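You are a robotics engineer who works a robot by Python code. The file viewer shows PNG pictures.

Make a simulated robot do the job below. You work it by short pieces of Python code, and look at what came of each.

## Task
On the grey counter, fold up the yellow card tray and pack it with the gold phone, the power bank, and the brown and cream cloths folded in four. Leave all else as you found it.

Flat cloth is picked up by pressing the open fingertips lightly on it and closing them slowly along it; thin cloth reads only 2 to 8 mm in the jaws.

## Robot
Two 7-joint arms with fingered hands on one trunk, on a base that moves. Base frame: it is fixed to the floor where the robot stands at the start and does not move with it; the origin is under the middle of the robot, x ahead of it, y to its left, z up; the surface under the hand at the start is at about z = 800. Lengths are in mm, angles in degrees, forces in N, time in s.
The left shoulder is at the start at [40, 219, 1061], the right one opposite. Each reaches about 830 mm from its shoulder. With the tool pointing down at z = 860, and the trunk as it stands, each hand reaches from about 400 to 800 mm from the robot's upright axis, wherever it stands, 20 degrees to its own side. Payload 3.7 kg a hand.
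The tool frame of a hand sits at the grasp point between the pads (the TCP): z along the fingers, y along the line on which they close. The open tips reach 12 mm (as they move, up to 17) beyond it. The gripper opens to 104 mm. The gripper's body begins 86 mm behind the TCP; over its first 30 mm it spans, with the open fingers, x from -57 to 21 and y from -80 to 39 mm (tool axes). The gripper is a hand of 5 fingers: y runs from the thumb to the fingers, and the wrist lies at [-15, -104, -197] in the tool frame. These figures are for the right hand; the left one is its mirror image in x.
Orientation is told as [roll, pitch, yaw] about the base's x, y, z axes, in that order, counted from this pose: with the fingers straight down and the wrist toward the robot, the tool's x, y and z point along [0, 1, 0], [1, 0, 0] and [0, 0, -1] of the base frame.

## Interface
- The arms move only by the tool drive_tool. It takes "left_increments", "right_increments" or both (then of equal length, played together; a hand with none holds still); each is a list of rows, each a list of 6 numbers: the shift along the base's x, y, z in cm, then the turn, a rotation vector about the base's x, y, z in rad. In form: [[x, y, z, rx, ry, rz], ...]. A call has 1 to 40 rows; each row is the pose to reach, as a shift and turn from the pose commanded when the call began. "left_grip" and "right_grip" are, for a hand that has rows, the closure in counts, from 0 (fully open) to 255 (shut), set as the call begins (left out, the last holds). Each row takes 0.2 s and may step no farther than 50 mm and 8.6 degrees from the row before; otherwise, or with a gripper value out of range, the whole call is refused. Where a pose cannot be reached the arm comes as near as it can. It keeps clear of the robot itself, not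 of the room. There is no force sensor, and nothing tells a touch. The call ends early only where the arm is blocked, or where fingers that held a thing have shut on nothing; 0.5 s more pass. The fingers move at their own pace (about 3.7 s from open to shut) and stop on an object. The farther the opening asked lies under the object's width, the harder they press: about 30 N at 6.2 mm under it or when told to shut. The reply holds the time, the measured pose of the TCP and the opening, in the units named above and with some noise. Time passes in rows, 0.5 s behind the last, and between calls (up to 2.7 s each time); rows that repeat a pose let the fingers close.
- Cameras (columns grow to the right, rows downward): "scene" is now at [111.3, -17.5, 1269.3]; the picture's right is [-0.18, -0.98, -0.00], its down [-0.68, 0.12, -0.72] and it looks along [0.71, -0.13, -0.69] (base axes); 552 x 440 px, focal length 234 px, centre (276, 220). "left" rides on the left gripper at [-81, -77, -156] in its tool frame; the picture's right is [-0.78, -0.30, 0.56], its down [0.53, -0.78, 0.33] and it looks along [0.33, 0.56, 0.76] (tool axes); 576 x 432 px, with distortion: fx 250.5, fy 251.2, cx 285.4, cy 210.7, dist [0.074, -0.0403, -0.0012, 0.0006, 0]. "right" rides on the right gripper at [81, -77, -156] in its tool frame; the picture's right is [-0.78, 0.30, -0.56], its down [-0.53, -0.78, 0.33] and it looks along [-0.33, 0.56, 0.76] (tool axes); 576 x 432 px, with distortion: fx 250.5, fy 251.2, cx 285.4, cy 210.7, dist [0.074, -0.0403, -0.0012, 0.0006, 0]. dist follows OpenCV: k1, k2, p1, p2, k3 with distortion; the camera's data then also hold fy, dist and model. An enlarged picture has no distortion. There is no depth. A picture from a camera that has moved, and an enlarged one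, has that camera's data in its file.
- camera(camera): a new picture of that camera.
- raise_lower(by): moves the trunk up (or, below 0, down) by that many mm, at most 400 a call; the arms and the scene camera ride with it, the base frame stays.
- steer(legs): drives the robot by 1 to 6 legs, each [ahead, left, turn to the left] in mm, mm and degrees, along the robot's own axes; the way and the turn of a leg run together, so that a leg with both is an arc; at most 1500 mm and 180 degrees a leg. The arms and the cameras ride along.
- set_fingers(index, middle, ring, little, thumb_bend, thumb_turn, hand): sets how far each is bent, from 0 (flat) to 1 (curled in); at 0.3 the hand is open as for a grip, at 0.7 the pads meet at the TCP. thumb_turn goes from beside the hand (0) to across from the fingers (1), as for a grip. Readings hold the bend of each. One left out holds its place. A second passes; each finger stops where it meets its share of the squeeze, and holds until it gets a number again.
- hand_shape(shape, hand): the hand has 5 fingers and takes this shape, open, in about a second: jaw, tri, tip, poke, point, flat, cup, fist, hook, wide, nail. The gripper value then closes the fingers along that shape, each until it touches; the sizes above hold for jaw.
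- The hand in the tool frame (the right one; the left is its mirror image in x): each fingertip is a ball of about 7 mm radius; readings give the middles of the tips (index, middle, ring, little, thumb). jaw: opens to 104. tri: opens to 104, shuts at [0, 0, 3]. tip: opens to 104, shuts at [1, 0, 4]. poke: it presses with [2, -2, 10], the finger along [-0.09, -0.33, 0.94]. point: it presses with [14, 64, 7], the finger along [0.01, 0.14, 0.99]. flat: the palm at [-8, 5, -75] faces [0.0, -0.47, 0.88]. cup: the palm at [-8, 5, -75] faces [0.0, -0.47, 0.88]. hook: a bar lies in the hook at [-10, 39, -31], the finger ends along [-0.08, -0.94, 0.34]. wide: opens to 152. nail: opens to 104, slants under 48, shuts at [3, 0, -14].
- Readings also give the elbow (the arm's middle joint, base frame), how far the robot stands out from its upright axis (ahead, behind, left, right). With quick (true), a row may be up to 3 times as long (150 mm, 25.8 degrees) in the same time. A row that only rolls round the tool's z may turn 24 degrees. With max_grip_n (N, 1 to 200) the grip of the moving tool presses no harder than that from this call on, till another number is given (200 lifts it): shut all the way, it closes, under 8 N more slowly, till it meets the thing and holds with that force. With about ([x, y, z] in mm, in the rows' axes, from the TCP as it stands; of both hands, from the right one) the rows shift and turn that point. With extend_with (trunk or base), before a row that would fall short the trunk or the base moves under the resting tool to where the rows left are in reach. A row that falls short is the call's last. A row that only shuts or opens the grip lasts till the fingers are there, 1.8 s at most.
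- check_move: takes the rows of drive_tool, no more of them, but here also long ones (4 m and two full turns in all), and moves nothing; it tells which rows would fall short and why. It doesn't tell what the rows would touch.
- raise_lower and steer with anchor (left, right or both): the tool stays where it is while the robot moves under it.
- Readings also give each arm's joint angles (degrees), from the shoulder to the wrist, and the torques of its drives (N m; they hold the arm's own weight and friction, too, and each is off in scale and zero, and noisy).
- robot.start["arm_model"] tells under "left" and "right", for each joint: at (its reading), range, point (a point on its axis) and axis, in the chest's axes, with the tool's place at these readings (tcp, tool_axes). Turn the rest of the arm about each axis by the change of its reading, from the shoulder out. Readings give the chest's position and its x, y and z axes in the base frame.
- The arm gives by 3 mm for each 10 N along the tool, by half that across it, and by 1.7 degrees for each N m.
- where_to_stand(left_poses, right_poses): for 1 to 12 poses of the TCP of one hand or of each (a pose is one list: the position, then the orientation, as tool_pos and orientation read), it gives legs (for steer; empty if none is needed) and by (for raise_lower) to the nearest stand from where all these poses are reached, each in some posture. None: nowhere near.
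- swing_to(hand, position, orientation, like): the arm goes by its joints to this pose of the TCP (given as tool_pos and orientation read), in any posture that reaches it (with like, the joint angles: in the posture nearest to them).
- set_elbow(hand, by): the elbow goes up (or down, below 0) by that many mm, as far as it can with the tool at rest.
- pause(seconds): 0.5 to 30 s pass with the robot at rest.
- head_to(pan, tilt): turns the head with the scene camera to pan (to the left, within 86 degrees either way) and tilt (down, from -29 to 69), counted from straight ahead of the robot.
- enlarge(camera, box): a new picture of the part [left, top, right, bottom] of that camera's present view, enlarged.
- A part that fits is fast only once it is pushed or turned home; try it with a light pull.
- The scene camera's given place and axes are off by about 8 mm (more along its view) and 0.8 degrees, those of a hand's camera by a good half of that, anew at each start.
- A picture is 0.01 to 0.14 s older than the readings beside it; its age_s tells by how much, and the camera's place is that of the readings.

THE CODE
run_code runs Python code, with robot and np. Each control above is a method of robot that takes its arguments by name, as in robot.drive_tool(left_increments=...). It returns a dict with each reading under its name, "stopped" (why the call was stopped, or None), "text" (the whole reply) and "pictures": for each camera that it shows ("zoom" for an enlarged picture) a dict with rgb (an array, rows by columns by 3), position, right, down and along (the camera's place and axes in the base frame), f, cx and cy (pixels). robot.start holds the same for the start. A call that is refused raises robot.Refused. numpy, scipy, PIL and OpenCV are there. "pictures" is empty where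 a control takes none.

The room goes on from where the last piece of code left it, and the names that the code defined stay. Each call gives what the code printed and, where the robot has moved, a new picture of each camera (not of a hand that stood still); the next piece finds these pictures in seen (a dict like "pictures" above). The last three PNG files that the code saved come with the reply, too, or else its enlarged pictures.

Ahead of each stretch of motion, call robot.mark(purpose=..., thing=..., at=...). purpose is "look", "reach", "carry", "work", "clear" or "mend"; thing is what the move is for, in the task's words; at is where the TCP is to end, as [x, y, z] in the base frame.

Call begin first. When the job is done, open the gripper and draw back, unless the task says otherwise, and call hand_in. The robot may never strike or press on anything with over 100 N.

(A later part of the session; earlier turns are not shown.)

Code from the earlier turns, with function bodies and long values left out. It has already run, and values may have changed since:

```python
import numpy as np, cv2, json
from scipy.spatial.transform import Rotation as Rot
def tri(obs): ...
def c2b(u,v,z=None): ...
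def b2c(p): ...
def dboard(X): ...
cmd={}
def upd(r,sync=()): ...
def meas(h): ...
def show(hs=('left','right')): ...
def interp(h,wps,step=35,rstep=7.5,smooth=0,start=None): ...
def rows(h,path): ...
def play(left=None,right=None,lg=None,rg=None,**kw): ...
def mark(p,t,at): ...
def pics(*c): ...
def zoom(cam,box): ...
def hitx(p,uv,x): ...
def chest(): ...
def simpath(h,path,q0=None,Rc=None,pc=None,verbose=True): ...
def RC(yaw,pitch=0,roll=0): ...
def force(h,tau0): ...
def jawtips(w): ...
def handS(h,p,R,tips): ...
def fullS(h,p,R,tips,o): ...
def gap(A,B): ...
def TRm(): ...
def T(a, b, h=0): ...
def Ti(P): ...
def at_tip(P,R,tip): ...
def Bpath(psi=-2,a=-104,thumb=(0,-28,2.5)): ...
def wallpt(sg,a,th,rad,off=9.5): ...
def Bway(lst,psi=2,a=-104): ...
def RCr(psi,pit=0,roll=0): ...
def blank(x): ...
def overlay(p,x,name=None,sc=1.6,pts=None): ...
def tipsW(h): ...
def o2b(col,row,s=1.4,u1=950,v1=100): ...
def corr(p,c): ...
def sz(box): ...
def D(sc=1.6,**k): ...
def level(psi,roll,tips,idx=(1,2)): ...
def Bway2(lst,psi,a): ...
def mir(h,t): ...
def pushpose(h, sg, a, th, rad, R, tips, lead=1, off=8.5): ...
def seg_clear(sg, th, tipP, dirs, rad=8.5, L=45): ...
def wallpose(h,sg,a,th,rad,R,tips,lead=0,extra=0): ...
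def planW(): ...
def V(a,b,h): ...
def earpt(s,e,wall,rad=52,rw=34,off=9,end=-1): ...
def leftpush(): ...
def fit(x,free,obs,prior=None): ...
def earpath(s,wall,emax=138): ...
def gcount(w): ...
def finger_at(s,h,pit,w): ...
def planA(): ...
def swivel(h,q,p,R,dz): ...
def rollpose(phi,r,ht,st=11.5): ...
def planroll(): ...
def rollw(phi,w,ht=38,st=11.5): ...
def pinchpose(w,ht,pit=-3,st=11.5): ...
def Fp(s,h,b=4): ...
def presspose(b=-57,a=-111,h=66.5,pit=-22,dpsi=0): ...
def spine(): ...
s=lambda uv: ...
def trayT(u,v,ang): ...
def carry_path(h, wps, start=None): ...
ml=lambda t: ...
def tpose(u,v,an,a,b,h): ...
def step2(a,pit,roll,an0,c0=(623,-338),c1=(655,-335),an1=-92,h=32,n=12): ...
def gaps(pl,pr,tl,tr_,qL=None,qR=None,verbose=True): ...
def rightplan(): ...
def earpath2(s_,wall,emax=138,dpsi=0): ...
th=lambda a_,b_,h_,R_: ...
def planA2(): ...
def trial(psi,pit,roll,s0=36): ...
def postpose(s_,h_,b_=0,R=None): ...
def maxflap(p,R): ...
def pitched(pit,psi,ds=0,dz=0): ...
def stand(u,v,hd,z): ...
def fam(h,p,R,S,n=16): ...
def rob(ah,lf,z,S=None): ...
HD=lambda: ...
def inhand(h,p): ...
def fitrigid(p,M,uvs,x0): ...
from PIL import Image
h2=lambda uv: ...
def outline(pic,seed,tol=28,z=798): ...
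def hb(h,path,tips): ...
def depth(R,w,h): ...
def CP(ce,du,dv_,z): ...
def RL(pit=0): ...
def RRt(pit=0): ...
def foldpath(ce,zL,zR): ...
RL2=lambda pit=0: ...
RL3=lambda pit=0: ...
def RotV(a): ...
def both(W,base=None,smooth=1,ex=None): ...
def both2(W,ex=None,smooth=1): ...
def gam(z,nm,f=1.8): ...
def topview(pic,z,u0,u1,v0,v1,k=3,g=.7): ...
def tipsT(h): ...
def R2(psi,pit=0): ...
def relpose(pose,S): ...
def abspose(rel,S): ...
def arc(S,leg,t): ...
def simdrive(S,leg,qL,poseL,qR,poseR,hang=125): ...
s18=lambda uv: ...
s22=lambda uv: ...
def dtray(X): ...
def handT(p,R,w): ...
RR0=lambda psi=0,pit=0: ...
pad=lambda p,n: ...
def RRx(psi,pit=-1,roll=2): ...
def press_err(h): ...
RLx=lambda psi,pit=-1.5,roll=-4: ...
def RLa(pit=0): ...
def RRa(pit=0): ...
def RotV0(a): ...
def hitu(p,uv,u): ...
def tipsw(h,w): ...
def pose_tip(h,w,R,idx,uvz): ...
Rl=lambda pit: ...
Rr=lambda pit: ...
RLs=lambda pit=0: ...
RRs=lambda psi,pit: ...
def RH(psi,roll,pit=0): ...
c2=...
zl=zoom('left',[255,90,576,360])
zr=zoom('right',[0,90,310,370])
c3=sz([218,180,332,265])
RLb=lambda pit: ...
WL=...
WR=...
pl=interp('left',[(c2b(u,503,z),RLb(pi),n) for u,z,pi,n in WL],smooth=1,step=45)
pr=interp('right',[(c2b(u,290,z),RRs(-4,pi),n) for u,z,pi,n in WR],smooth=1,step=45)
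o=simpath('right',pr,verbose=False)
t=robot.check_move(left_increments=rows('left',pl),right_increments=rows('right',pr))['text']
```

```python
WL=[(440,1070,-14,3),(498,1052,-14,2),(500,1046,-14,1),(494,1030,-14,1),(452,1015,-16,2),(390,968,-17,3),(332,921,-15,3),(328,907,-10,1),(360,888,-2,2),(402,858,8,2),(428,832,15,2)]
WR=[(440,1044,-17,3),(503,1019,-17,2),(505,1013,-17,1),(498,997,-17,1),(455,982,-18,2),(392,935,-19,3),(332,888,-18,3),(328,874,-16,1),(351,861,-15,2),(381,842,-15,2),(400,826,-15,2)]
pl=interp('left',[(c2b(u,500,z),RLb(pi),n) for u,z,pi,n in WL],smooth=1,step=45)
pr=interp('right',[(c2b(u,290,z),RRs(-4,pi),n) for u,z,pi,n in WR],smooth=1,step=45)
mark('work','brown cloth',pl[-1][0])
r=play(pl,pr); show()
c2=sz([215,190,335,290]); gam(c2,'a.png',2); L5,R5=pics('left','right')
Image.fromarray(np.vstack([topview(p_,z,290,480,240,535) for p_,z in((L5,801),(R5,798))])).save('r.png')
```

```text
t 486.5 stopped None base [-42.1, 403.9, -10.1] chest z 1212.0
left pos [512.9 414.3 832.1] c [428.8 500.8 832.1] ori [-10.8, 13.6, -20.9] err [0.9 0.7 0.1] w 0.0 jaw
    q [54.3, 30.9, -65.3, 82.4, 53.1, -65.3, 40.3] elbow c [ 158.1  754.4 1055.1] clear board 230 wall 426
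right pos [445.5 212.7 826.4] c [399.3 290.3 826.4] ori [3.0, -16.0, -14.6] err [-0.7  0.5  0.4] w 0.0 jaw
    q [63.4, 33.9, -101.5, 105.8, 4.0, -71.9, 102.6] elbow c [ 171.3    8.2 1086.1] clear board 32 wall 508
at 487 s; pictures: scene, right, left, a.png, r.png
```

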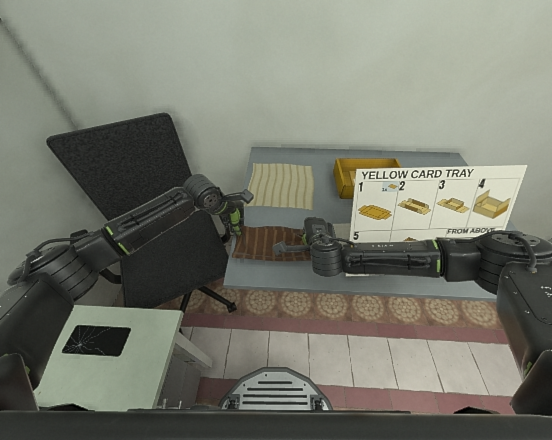

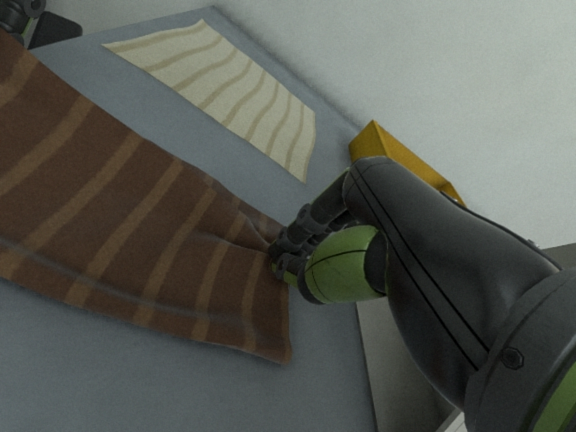

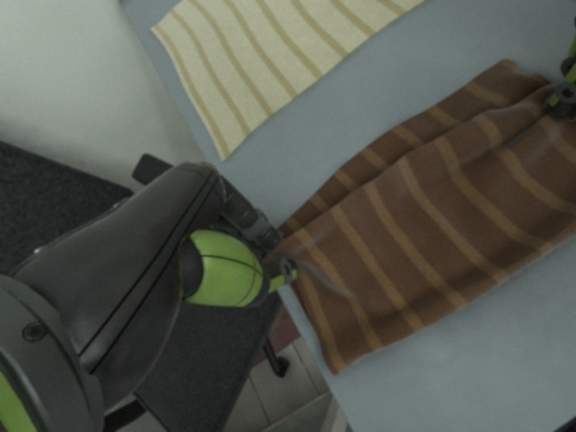

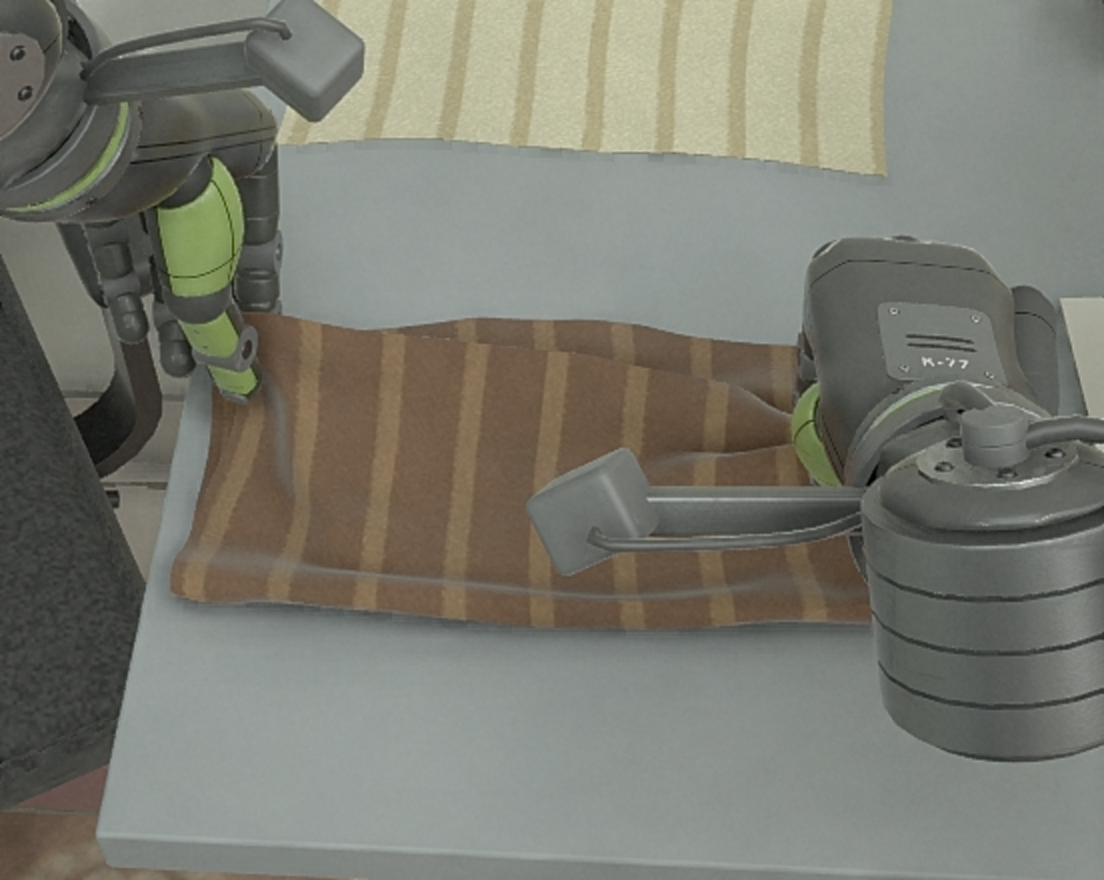

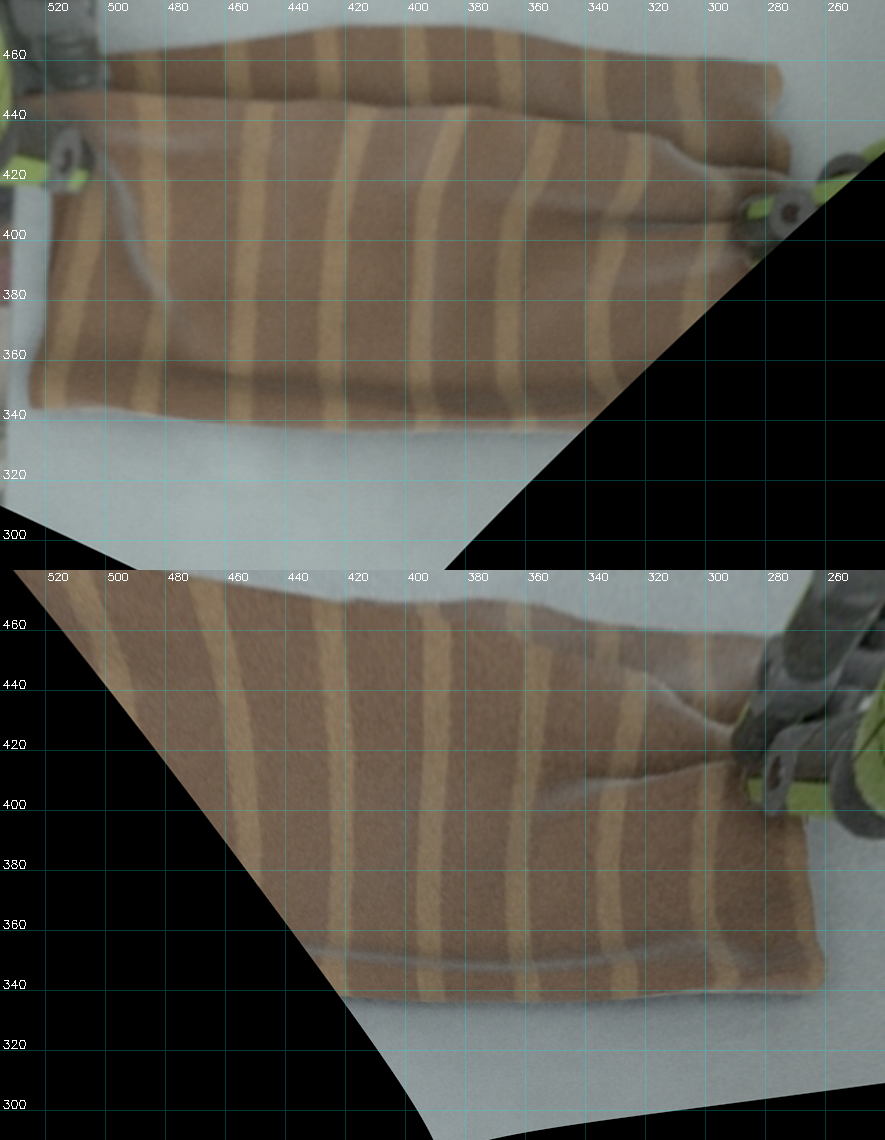

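```python
eL=c2b(441,499,821); eR=c2b(411,289,809.3)
pl=interp('left',[(eL,RLb(17),4)]); pr=interp('right',[(c2b(417,289,816),RRs(-4,-15),2),(eR,RRs(-2,0),2)])
mark('work','brown cloth',eL)
r=play(pl,pr); print(press_err('left'),press_err('right'),[b2c(x).round(1).tolist() for x in tipsW('right')])
r=upd(robot.set_fingers(index=.48,middle=.48,ring=.48,little=.48,hand='right')); print([b2c(x).round(1).tolist() for x in tipsW('right')])
L5,R5=pics('left','right'); gam(zoom('right',[170,170,350,330]),'r.png'); gam(zoom('left',[400,20,576,170]),'l.png')
c2=sz([215,190,335,290]); gam(c2,'a.png',2)
```

```text
-0.20000000000004547 1.3000000000000682 [[412.2, 295.9, 806.3], [411.9, 279.3, 806.4], [409.9, 262.7, 809.6], [412.1, 247.2, 820.9], [405.0, 289.4, 808.7]]
[[428.1, 295.8, 804.9], [427.9, 278.9, 806.7], [423.2, 263.4, 809.8], [432.1, 244.0, 819.0], [418.6, 291.4, 813.7]]
at 489 s; pictures: scene, right, left, r.png, l.png, a.png
```

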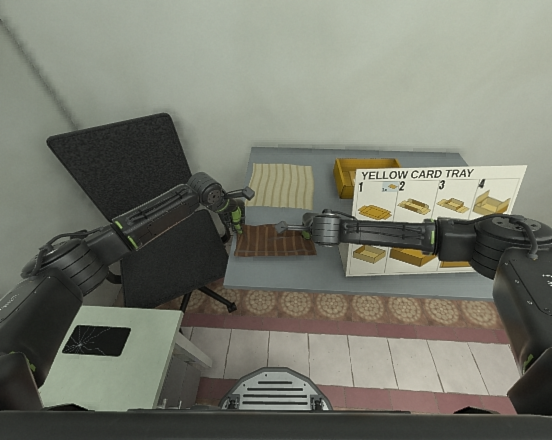

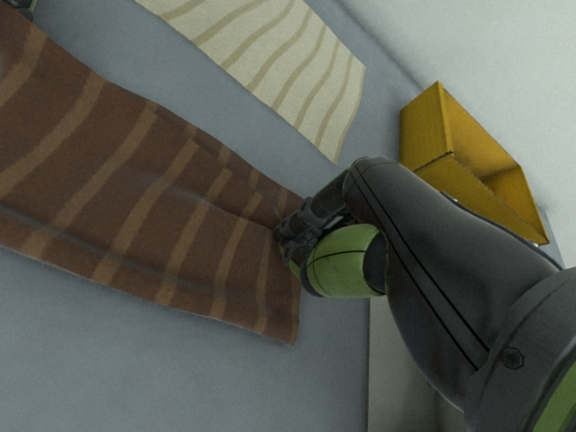

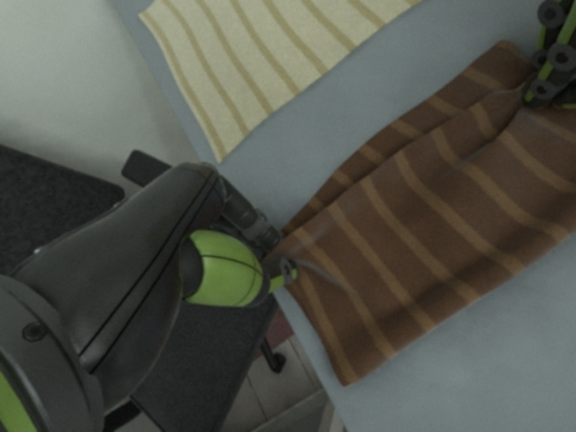

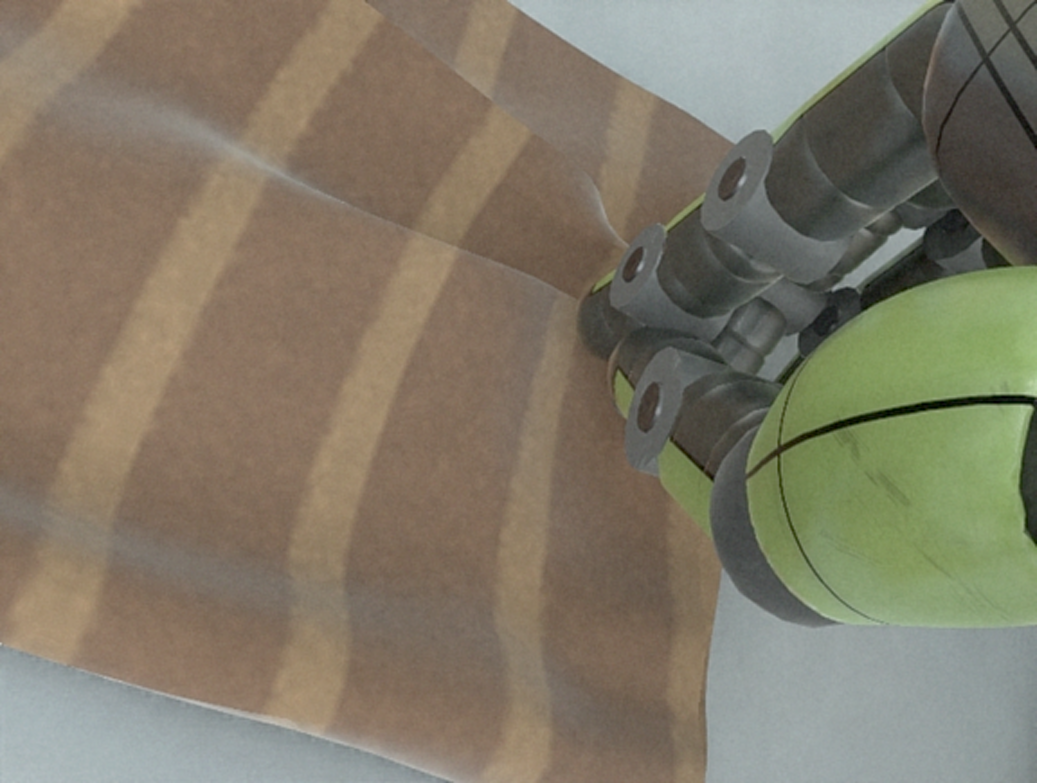

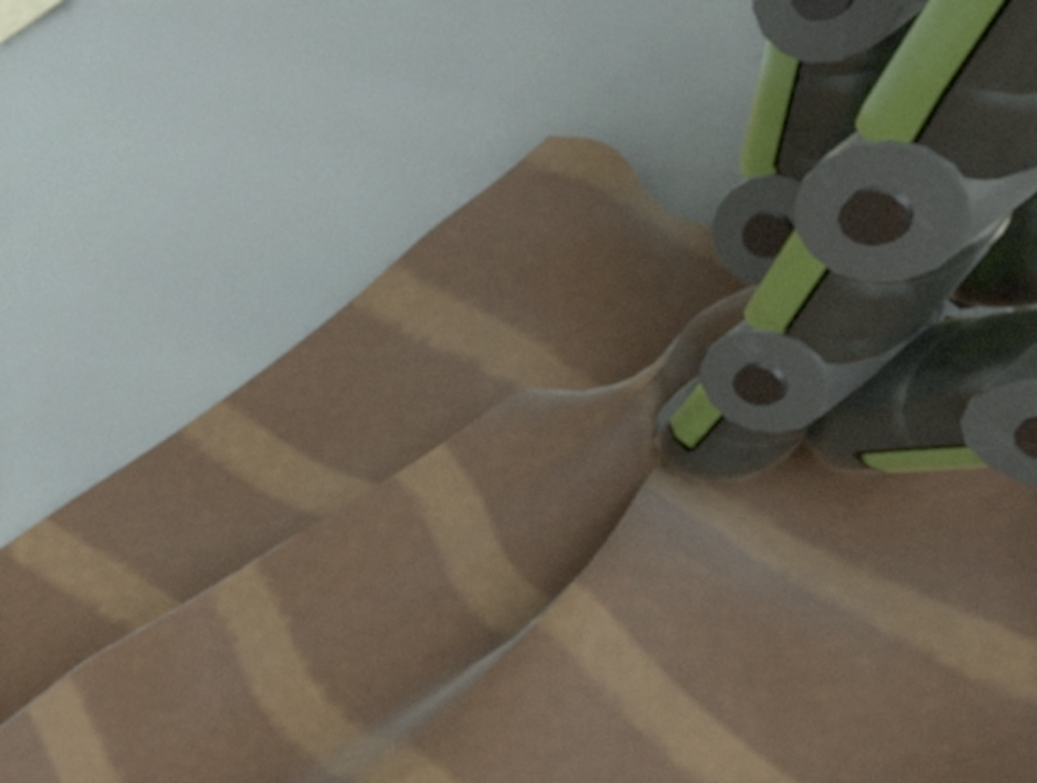

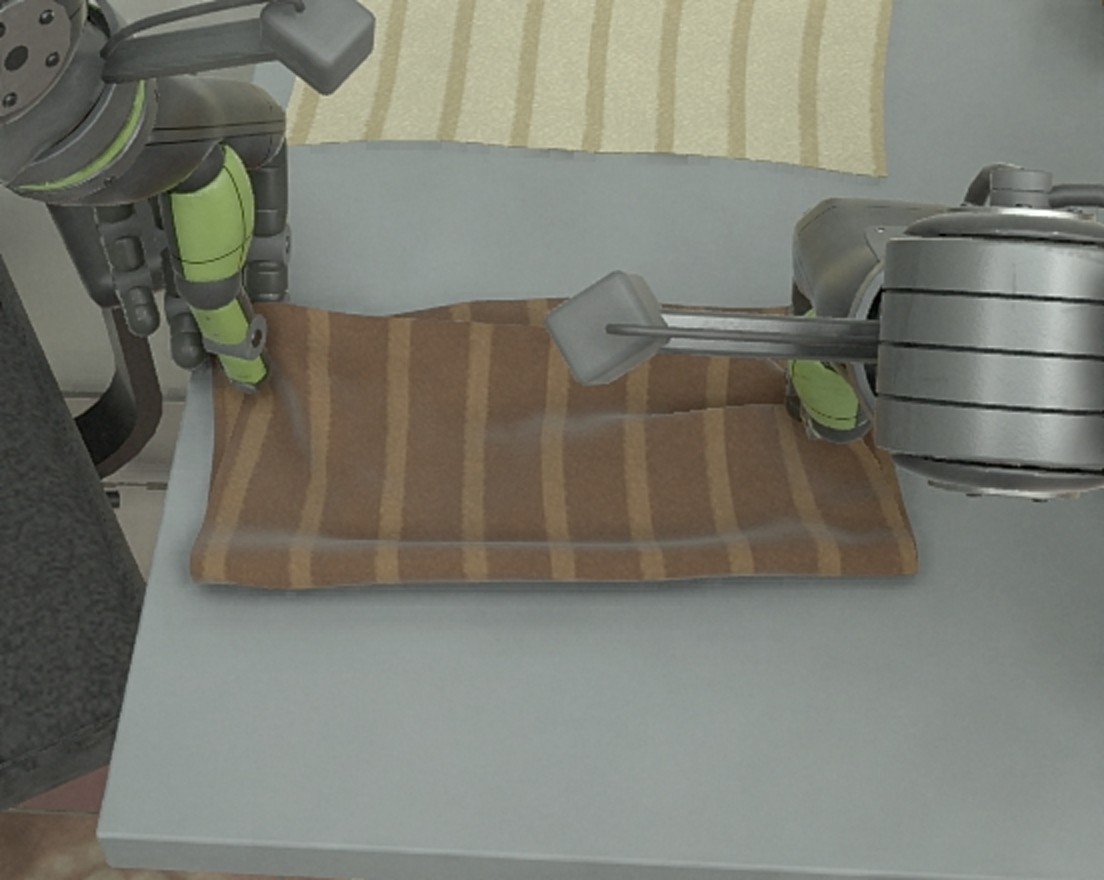

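```python
p0=cmd['right'][0]; Rq=RRs(-2,-.8)
pr=interp('right',[(p0+c2b(2,0,-.8),Rq,2),(p0+c2b(22,0,-.8),Rq,7)]); pl=[cmd['left']]*9
mark('clear','brown cloth',p0+c2b(22,0,50))
r=play(pl,pr,lg=gcount(24),rg=gcount(24)); print(press_err('right'),[b2c(x).round(1).tolist() for x in tipsW('right')])
pl=interp('left',[(cmd['left'][0]+c2b(8,4,45),RLb(8),3)]); pr=interp('right',[(cmd['right'][0]+c2b(0,3,52),RRs(-4,-3),3)])
r=play(pl,pr); show()
c2=sz([215,190,335,290]); gam(c2,'a.png',2); L5,R5=pics('left','right')
Image.fromarray(np.vstack([topview(p_,z,310,500,240,535) for p_,z in((L5,801),(R5,798))])).save('r.png')
```

```text
1.5 [[453.5, 294.4, 806.5], [446.1, 278.4, 806.8], [445.0, 262.7, 809.4], [445.5, 246.0, 821.0], [421.8, 290.6, 806.8]]
t 494.0 stopped None base [-42.1, 403.9, -10.1] chest z 1212.0
left pos [533.6 413.2 866. ] c [449.4 503.5 866. ] ori [-9.4, 6.9, -20.4] err [0.5 0.4 0. ] w 24.4 jaw
    q [56.4, 32.7, -65.0, 86.2, 49.4, -63.9, 42.7] elbow c [ 159.5  762.7 1065.8] clear board 233 wall 417
right pos [479.5 208.6 860.4] c [433.5 292.5 860.4] ori [2.4, -4.0, -14.6] err [ 0.5  0.4 -0.1] w 24.7 jaw
    q [73.2, 31.7, -98.0, 98.1, 30.4, -66.8, 88.9] elbow c [ 195.7   18.9 1129.2] clear board 33 wall 456
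at 494 s; pictures: scene, right, left, a.png, r.png
```

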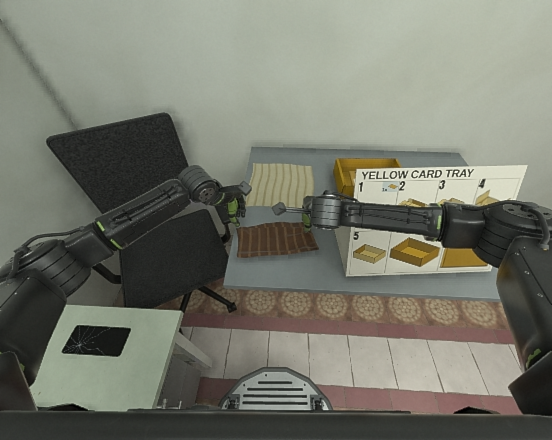

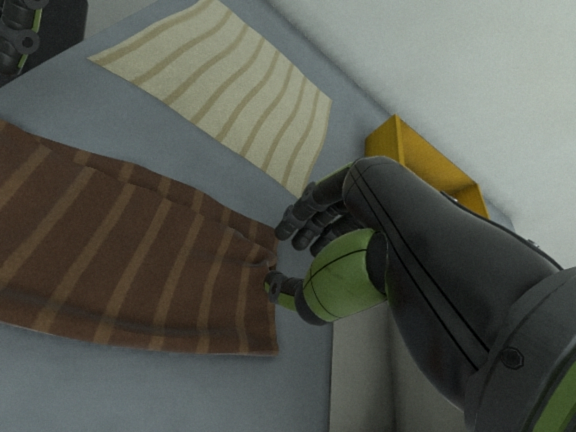

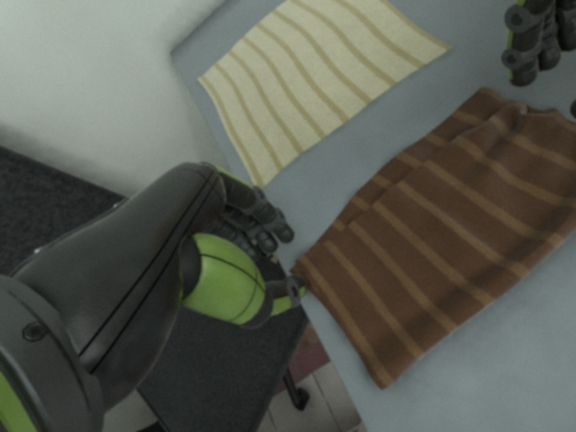

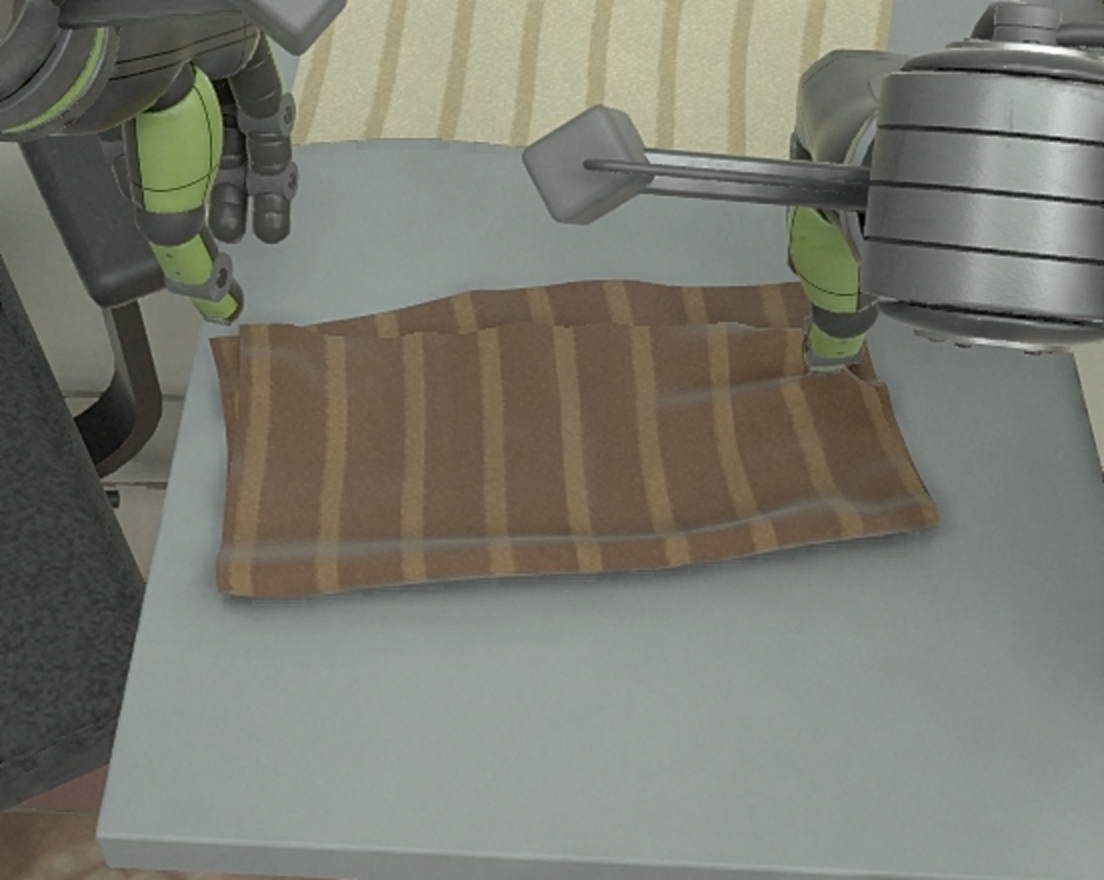

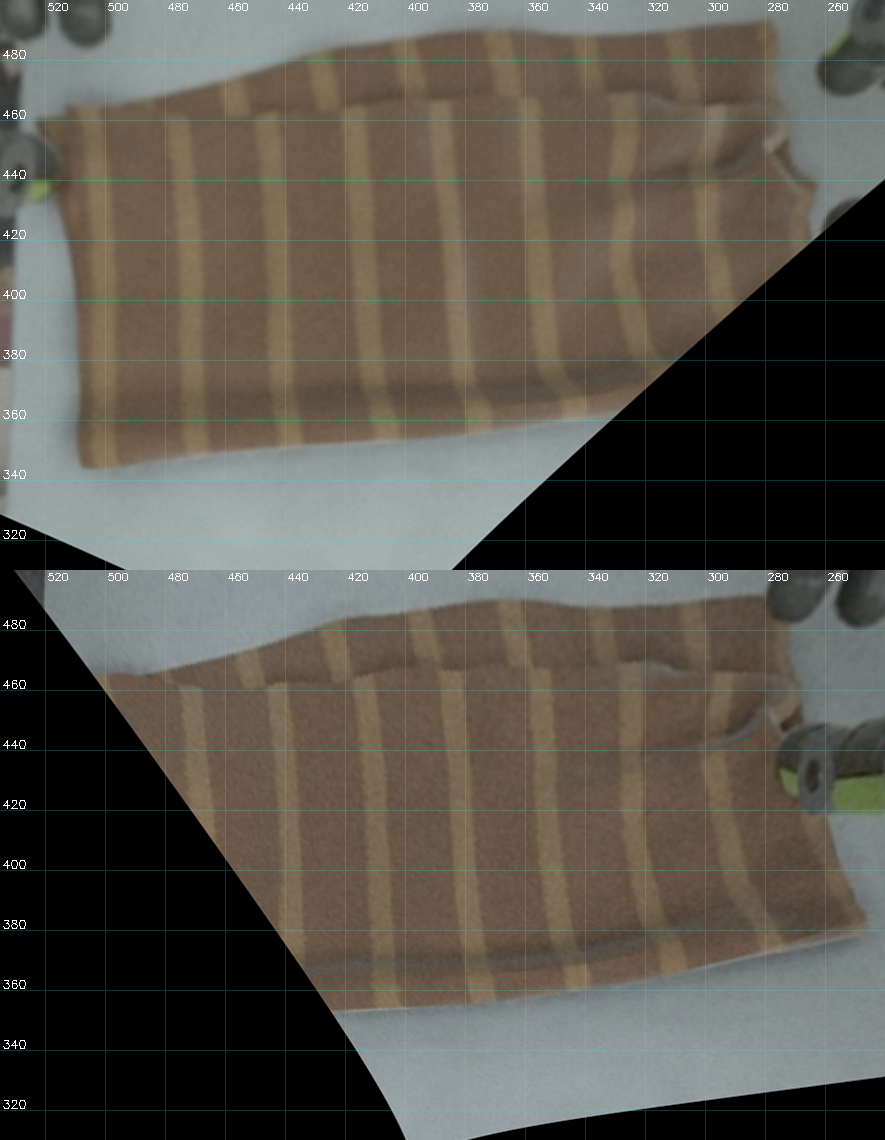

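```python
Rd=RCr(7,4,3); dn=pose_tip('right',24,Rd,[0,1],(364,378,805.2)); print(b2c(dn[0]))
park=(rob(300,-330,822),RC(-12,-8))
pr1=interp('right',[(c2b(385,330,862),RCr(2,0,3),4),(dn[0]+[0,0,38],Rd,4),(dn[0]+[0,0,10],Rd,1),(dn[0],Rd,2)],smooth=1)
R3=lambda pit=0: Rot.from_rotvec(c2b(np.sin(np.radians(83.5)),np.cos(np.radians(83.5)),0)*np.radians(pit)).as_matrix()@RCr(-83.5,-1.3,-1)
print(depth(R3(),40,'left'))
pl1=interp('left',[(c2b(450,520,880),RCr(-50,0,-5),5),(c2b(435,500,885),R3(),6)],smooth=1)
qL,qR=gaps(pl1,pr1,tipsw('left',40),jawtips(24)); print(hb('right',pr1,jawtips(24)))
pr2=interp('right',[(dn[0]+c2b(-5,-5,35),Rd,1),(c2b(250,290,862),RCr(-4,-3,2),3),(c2b(212,180,838),RCr(-10,-4,1),3),(park[0],park[1],3)],smooth=2,start=pr1[-1],step=45)
pl2=interp('left',[(c2b(432,490,885),R3(),2),(c2b(414,388,845),R3(),8)],start=pl1[-1],smooth=1)
gaps(pl2,pr2,tipsw('left',40),jawtips(24),qL,qR); print(hb('right',pr2,jawtips(24)),len(pl1),len(pr1),len(pl2),len(pr2))
n1=max(len(pl1),len(pr1)); n2=max(len(pl2),len(pr2)); PL=pad(pl1,n1)+pad(pl2,n2); PR=pad(pr1,n1)+pad(pr2,n2)
print(robot.check_move(left_increments=rows('left',PL),right_increments=rows('right',PR))['text'][:200])
```

```text
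[345.2 377.9 810.9]
[  3.3   3.3   0.  -11.6   4.4]
left end q [ 61.7  29.3 -63.2  67.   95.  -68.9 -57.6] elbow c [ 181.8  748.  1084.6] min board 243 wall 406 err 0.0
right end q [  68.2   22.9 -101.3  100.3   31.7  -67.3   88.2] elbow c [ 205.9   65.1 1097.5] min board 40 wall 464 err 0.0
gaps [34, 40, 48, 57, 64, 70, 73, 77, 75, 72, 71, 70]
47.86236332176533
left end q [ 59.4  17.5 -68.4  65.9  87.1 -60.4 -48.1] elbow c [ 195.4  686.  1061.3] min board 175 wall 411 err 0.0
right end q [  59.8   83.8 -119.9  136.6  -15.5  -62.4  111.3] elbow c [ -30.9 -144.  1178.7] min board 98 wall 540 err 0.0
gaps [81, 103, 132, 162, 189, 215, 241, 266, 290, 314]
61.18356780578188 12 11 10 10
every row is in reach
left fingertips at the last pose, as now bent (base frame): [[471.0, 288.0, 842.0], [488.0, 286.0, 841.0], [505.0, 285.0, 845.0], [520.0, 282.0, 857.0], [480.0, 326.0, 842.0]]
ri
at 494 s; pictures: scene
```

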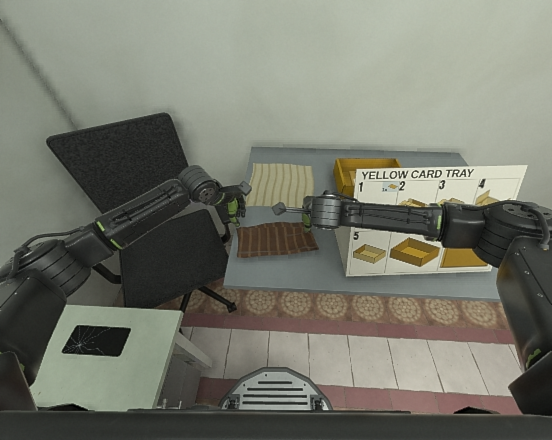

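```python
import inspect
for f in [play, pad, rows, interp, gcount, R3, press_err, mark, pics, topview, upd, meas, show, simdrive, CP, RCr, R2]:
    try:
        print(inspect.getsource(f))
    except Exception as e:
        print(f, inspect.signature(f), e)
print(len(pl1),len(pr1),len(pl2),len(pr2))
for a in pl1: print('L1',np.round(b2c(a[0]),1))
for a in pr1: print('R1',np.round(b2c(a[0]),1))
for a in pl2: print('L2',np.round(b2c(a[0]),1))
for a in pr2: print('R2',np.round(b2c(a[0]),1))
```

```text
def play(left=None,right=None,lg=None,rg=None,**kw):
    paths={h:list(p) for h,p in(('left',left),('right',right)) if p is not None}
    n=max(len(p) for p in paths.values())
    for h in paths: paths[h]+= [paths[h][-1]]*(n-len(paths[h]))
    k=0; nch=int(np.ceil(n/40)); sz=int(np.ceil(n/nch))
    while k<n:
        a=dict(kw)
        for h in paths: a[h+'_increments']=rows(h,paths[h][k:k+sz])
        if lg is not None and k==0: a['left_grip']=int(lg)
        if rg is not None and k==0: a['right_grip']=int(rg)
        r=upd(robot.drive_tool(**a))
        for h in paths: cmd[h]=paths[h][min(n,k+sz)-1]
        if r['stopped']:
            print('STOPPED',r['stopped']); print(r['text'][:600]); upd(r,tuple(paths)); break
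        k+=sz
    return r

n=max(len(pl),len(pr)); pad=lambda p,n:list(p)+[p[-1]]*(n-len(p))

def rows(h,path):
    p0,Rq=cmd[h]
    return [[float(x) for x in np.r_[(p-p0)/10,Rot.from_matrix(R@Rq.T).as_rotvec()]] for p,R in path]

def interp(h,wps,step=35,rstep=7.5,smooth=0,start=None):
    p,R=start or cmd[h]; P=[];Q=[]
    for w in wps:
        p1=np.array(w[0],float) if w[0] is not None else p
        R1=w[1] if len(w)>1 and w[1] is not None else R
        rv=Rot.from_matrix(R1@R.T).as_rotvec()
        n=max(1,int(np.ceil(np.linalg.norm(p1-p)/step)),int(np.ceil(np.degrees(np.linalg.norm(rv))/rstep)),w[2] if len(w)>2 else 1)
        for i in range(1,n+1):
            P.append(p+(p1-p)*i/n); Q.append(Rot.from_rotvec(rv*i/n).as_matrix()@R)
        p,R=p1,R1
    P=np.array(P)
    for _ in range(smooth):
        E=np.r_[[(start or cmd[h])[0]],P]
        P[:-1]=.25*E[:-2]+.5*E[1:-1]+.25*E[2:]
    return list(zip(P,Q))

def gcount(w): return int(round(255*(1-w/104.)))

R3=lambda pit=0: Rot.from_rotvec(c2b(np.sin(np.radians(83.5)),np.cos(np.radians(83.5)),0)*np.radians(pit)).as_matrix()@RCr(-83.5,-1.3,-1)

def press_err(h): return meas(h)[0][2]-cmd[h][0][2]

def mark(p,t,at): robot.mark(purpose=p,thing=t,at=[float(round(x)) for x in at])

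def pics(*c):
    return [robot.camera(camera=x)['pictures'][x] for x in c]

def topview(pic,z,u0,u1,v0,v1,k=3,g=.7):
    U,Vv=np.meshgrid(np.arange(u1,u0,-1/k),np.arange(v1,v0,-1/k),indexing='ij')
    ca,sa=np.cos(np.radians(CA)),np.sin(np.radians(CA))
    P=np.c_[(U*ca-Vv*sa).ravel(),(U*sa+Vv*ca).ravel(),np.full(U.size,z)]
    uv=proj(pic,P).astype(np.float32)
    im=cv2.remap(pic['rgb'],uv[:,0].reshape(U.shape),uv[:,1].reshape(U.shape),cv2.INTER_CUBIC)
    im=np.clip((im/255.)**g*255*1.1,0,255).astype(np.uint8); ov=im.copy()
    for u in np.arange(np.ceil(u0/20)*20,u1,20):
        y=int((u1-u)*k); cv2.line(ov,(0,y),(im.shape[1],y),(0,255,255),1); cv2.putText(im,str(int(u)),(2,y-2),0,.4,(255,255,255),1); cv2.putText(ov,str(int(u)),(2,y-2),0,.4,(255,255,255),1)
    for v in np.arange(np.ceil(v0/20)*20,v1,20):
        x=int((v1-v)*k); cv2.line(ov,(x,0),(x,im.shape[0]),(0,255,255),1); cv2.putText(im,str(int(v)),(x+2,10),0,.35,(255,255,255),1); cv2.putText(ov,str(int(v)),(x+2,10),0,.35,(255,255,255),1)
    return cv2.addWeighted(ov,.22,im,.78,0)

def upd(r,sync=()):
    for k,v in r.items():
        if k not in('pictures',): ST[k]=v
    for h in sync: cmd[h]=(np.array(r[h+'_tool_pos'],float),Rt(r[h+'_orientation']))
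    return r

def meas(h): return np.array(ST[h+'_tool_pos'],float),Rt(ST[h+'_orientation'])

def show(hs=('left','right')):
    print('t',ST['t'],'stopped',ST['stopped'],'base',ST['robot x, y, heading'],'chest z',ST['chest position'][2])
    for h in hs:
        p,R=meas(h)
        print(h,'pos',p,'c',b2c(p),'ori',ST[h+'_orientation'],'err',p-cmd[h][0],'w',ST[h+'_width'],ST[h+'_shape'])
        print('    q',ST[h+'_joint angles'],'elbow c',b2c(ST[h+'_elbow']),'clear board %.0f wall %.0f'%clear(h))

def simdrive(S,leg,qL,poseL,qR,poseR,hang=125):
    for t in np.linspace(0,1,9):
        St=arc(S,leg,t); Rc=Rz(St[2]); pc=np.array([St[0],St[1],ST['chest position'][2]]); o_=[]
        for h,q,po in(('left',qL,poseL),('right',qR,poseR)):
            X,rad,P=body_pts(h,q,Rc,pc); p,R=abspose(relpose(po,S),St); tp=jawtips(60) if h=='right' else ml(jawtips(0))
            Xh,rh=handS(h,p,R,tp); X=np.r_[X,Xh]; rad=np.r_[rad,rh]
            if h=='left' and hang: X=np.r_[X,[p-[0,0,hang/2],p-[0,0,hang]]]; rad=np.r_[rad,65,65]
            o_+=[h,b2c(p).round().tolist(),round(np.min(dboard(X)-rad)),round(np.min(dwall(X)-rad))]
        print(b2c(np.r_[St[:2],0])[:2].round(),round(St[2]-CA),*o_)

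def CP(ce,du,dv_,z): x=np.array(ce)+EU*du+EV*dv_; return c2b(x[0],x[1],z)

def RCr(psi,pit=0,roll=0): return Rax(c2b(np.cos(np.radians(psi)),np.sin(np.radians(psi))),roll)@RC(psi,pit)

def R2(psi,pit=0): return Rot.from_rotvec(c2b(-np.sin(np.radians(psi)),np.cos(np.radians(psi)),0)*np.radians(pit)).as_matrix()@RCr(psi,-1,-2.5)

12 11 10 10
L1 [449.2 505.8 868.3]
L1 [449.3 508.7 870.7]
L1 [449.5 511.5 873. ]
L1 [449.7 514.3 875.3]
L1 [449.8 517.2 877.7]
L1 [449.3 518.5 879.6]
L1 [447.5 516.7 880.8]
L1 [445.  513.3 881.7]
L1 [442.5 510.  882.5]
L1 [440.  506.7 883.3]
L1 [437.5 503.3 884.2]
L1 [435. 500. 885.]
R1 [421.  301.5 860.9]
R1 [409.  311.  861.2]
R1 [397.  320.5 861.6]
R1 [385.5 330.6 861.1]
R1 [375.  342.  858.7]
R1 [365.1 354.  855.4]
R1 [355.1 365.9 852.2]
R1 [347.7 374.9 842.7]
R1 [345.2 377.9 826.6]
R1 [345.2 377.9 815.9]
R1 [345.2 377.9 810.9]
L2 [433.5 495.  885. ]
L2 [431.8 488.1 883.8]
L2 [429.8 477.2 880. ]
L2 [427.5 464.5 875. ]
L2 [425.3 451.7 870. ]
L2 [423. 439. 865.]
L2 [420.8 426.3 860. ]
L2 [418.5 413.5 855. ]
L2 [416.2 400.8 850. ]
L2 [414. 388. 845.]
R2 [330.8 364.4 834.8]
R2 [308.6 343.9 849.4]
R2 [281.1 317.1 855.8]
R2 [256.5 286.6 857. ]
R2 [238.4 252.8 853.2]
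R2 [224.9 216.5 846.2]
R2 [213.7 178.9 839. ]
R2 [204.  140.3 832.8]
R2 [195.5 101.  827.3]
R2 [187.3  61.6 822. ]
at 494 s; pictures: none, as the robot has not moved
```

```python
sc,lc,rc=pics('scene','left','right')
from PIL import Image
Image.fromarray(topview(sc,799,280,620,180,580,k=2.2)).save('tv.png')
gam(sc,'sc.png',2); gam(lc,'lc.png',1.5)
show()
```

```text
t 494.0 stopped None base [-42.1, 403.9, -10.1] chest z 1212.0
left pos [533.6 413.2 866. ] c [449.4 503.5 866. ] ori [-9.4, 6.9, -20.4] err [0.5 0.4 0. ] w 24.4 jaw
    q [56.4, 32.7, -65.0, 86.2, 49.4, -63.9, 42.7] elbow c [ 159.5  762.7 1065.8] clear board 233 wall 417
right pos [479.5 208.6 860.4] c [433.5 292.5 860.4] ori [2.4, -4.0, -14.6] err [ 0.5  0.4 -0.1] w 24.7 jaw
    q [73.2, 31.7, -98.0, 98.1, 30.4, -66.8, 88.9] elbow c [ 195.7   18.9 1129.2] clear board 33 wall 456
at 494 s; pictures: tv.png, sc.png, lc.png
```

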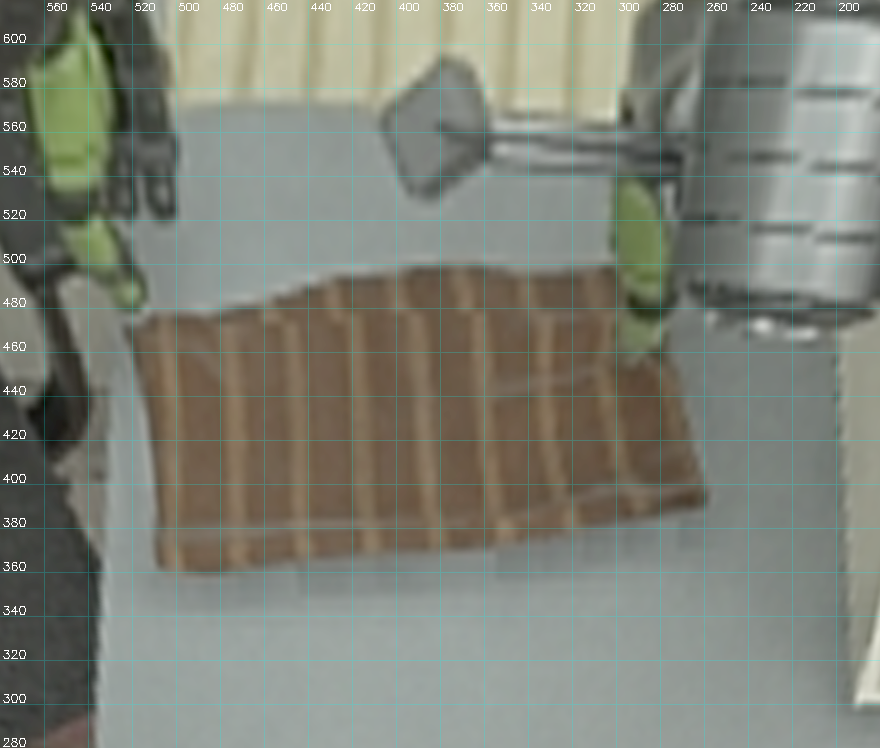

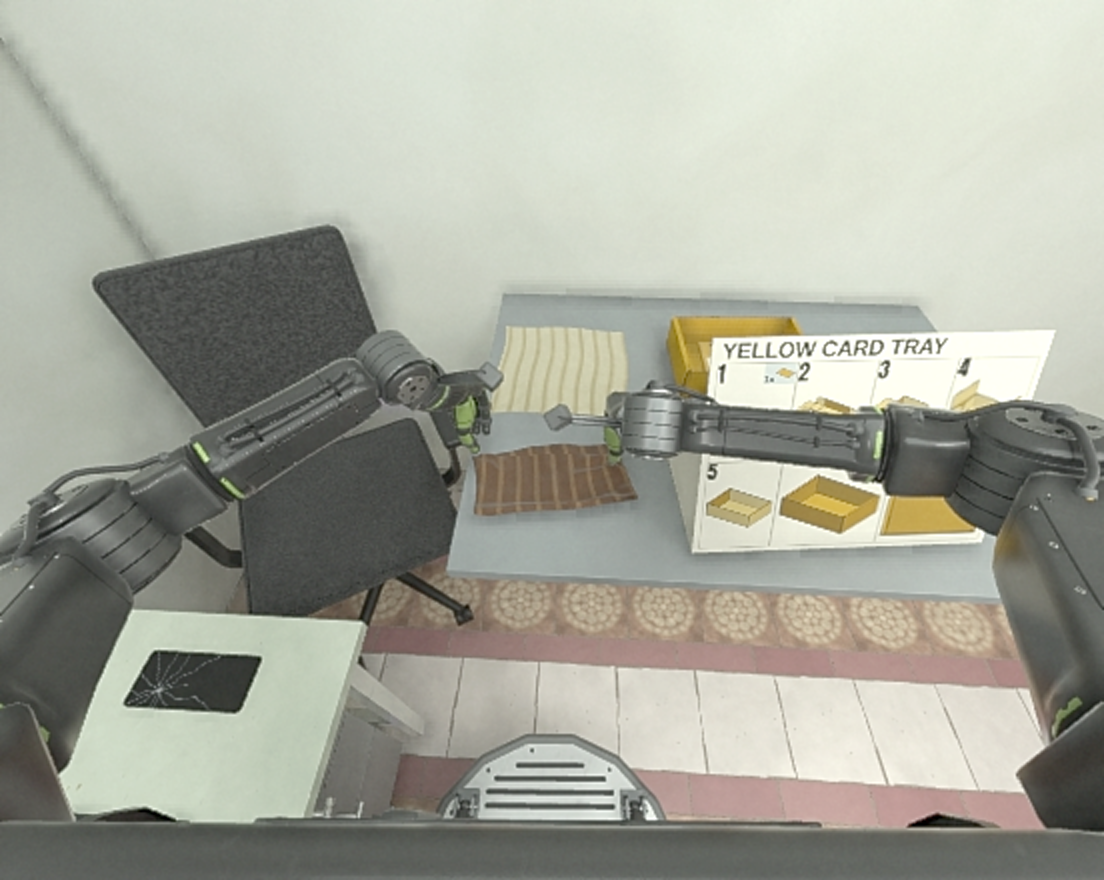

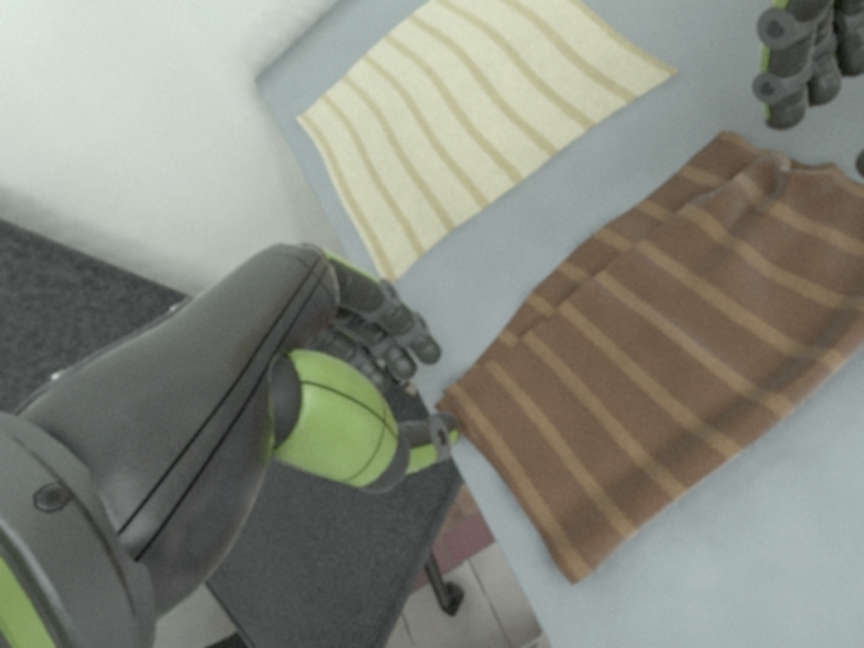

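```python
mark('work','brown cloth',pr1[-1][0])
r=play(pl1,pr1,lg=gcount(40)); print('press',press_err('right'))
if not r['stopped']:
    mark('reach','brown cloth',pl2[-1][0])
    r=play(pl2,pr2)
show()
sc,lc=pics('scene','left')
Image.fromarray(topview(sc,799,280,620,180,580,k=2.2)).save('tv.png')
Image.fromarray(topview(lc,801,300,540,220,540,k=2.6)).save('tl.png')
```

```text
press 0.41519954890873123
t 499.9 stopped None base [-42.1, 404.0, -10.1] chest z 1211.8
left pos [478.2 305.6 844.8] c [414.5 387.6 844.8] ori [-1.0, -1.1, -93.9] err [ 0.4 -0.5 -0.2] w 39.4 jaw
    q [58.8, 17.5, -67.1, 66.2, 86.1, -61.1, -47.9] elbow c [ 192.5  685.6 1059.2] clear board 174 wall 431
right pos [195.8  26.9 822.3] c [187.6  62.1 822.3] ori [-0.1, -7.9, -22.3] err [0.4 0.5 0.3] w 24.7 jaw
    q [57.1, 83.8, -116.7, 137.2, -14.9, -63.0, 110.2] elbow c [ -32.9 -145.4 1177. ] clear board 141 wall 708
at 500 s; pictures: scene, right, left, tv.png, tl.png
```

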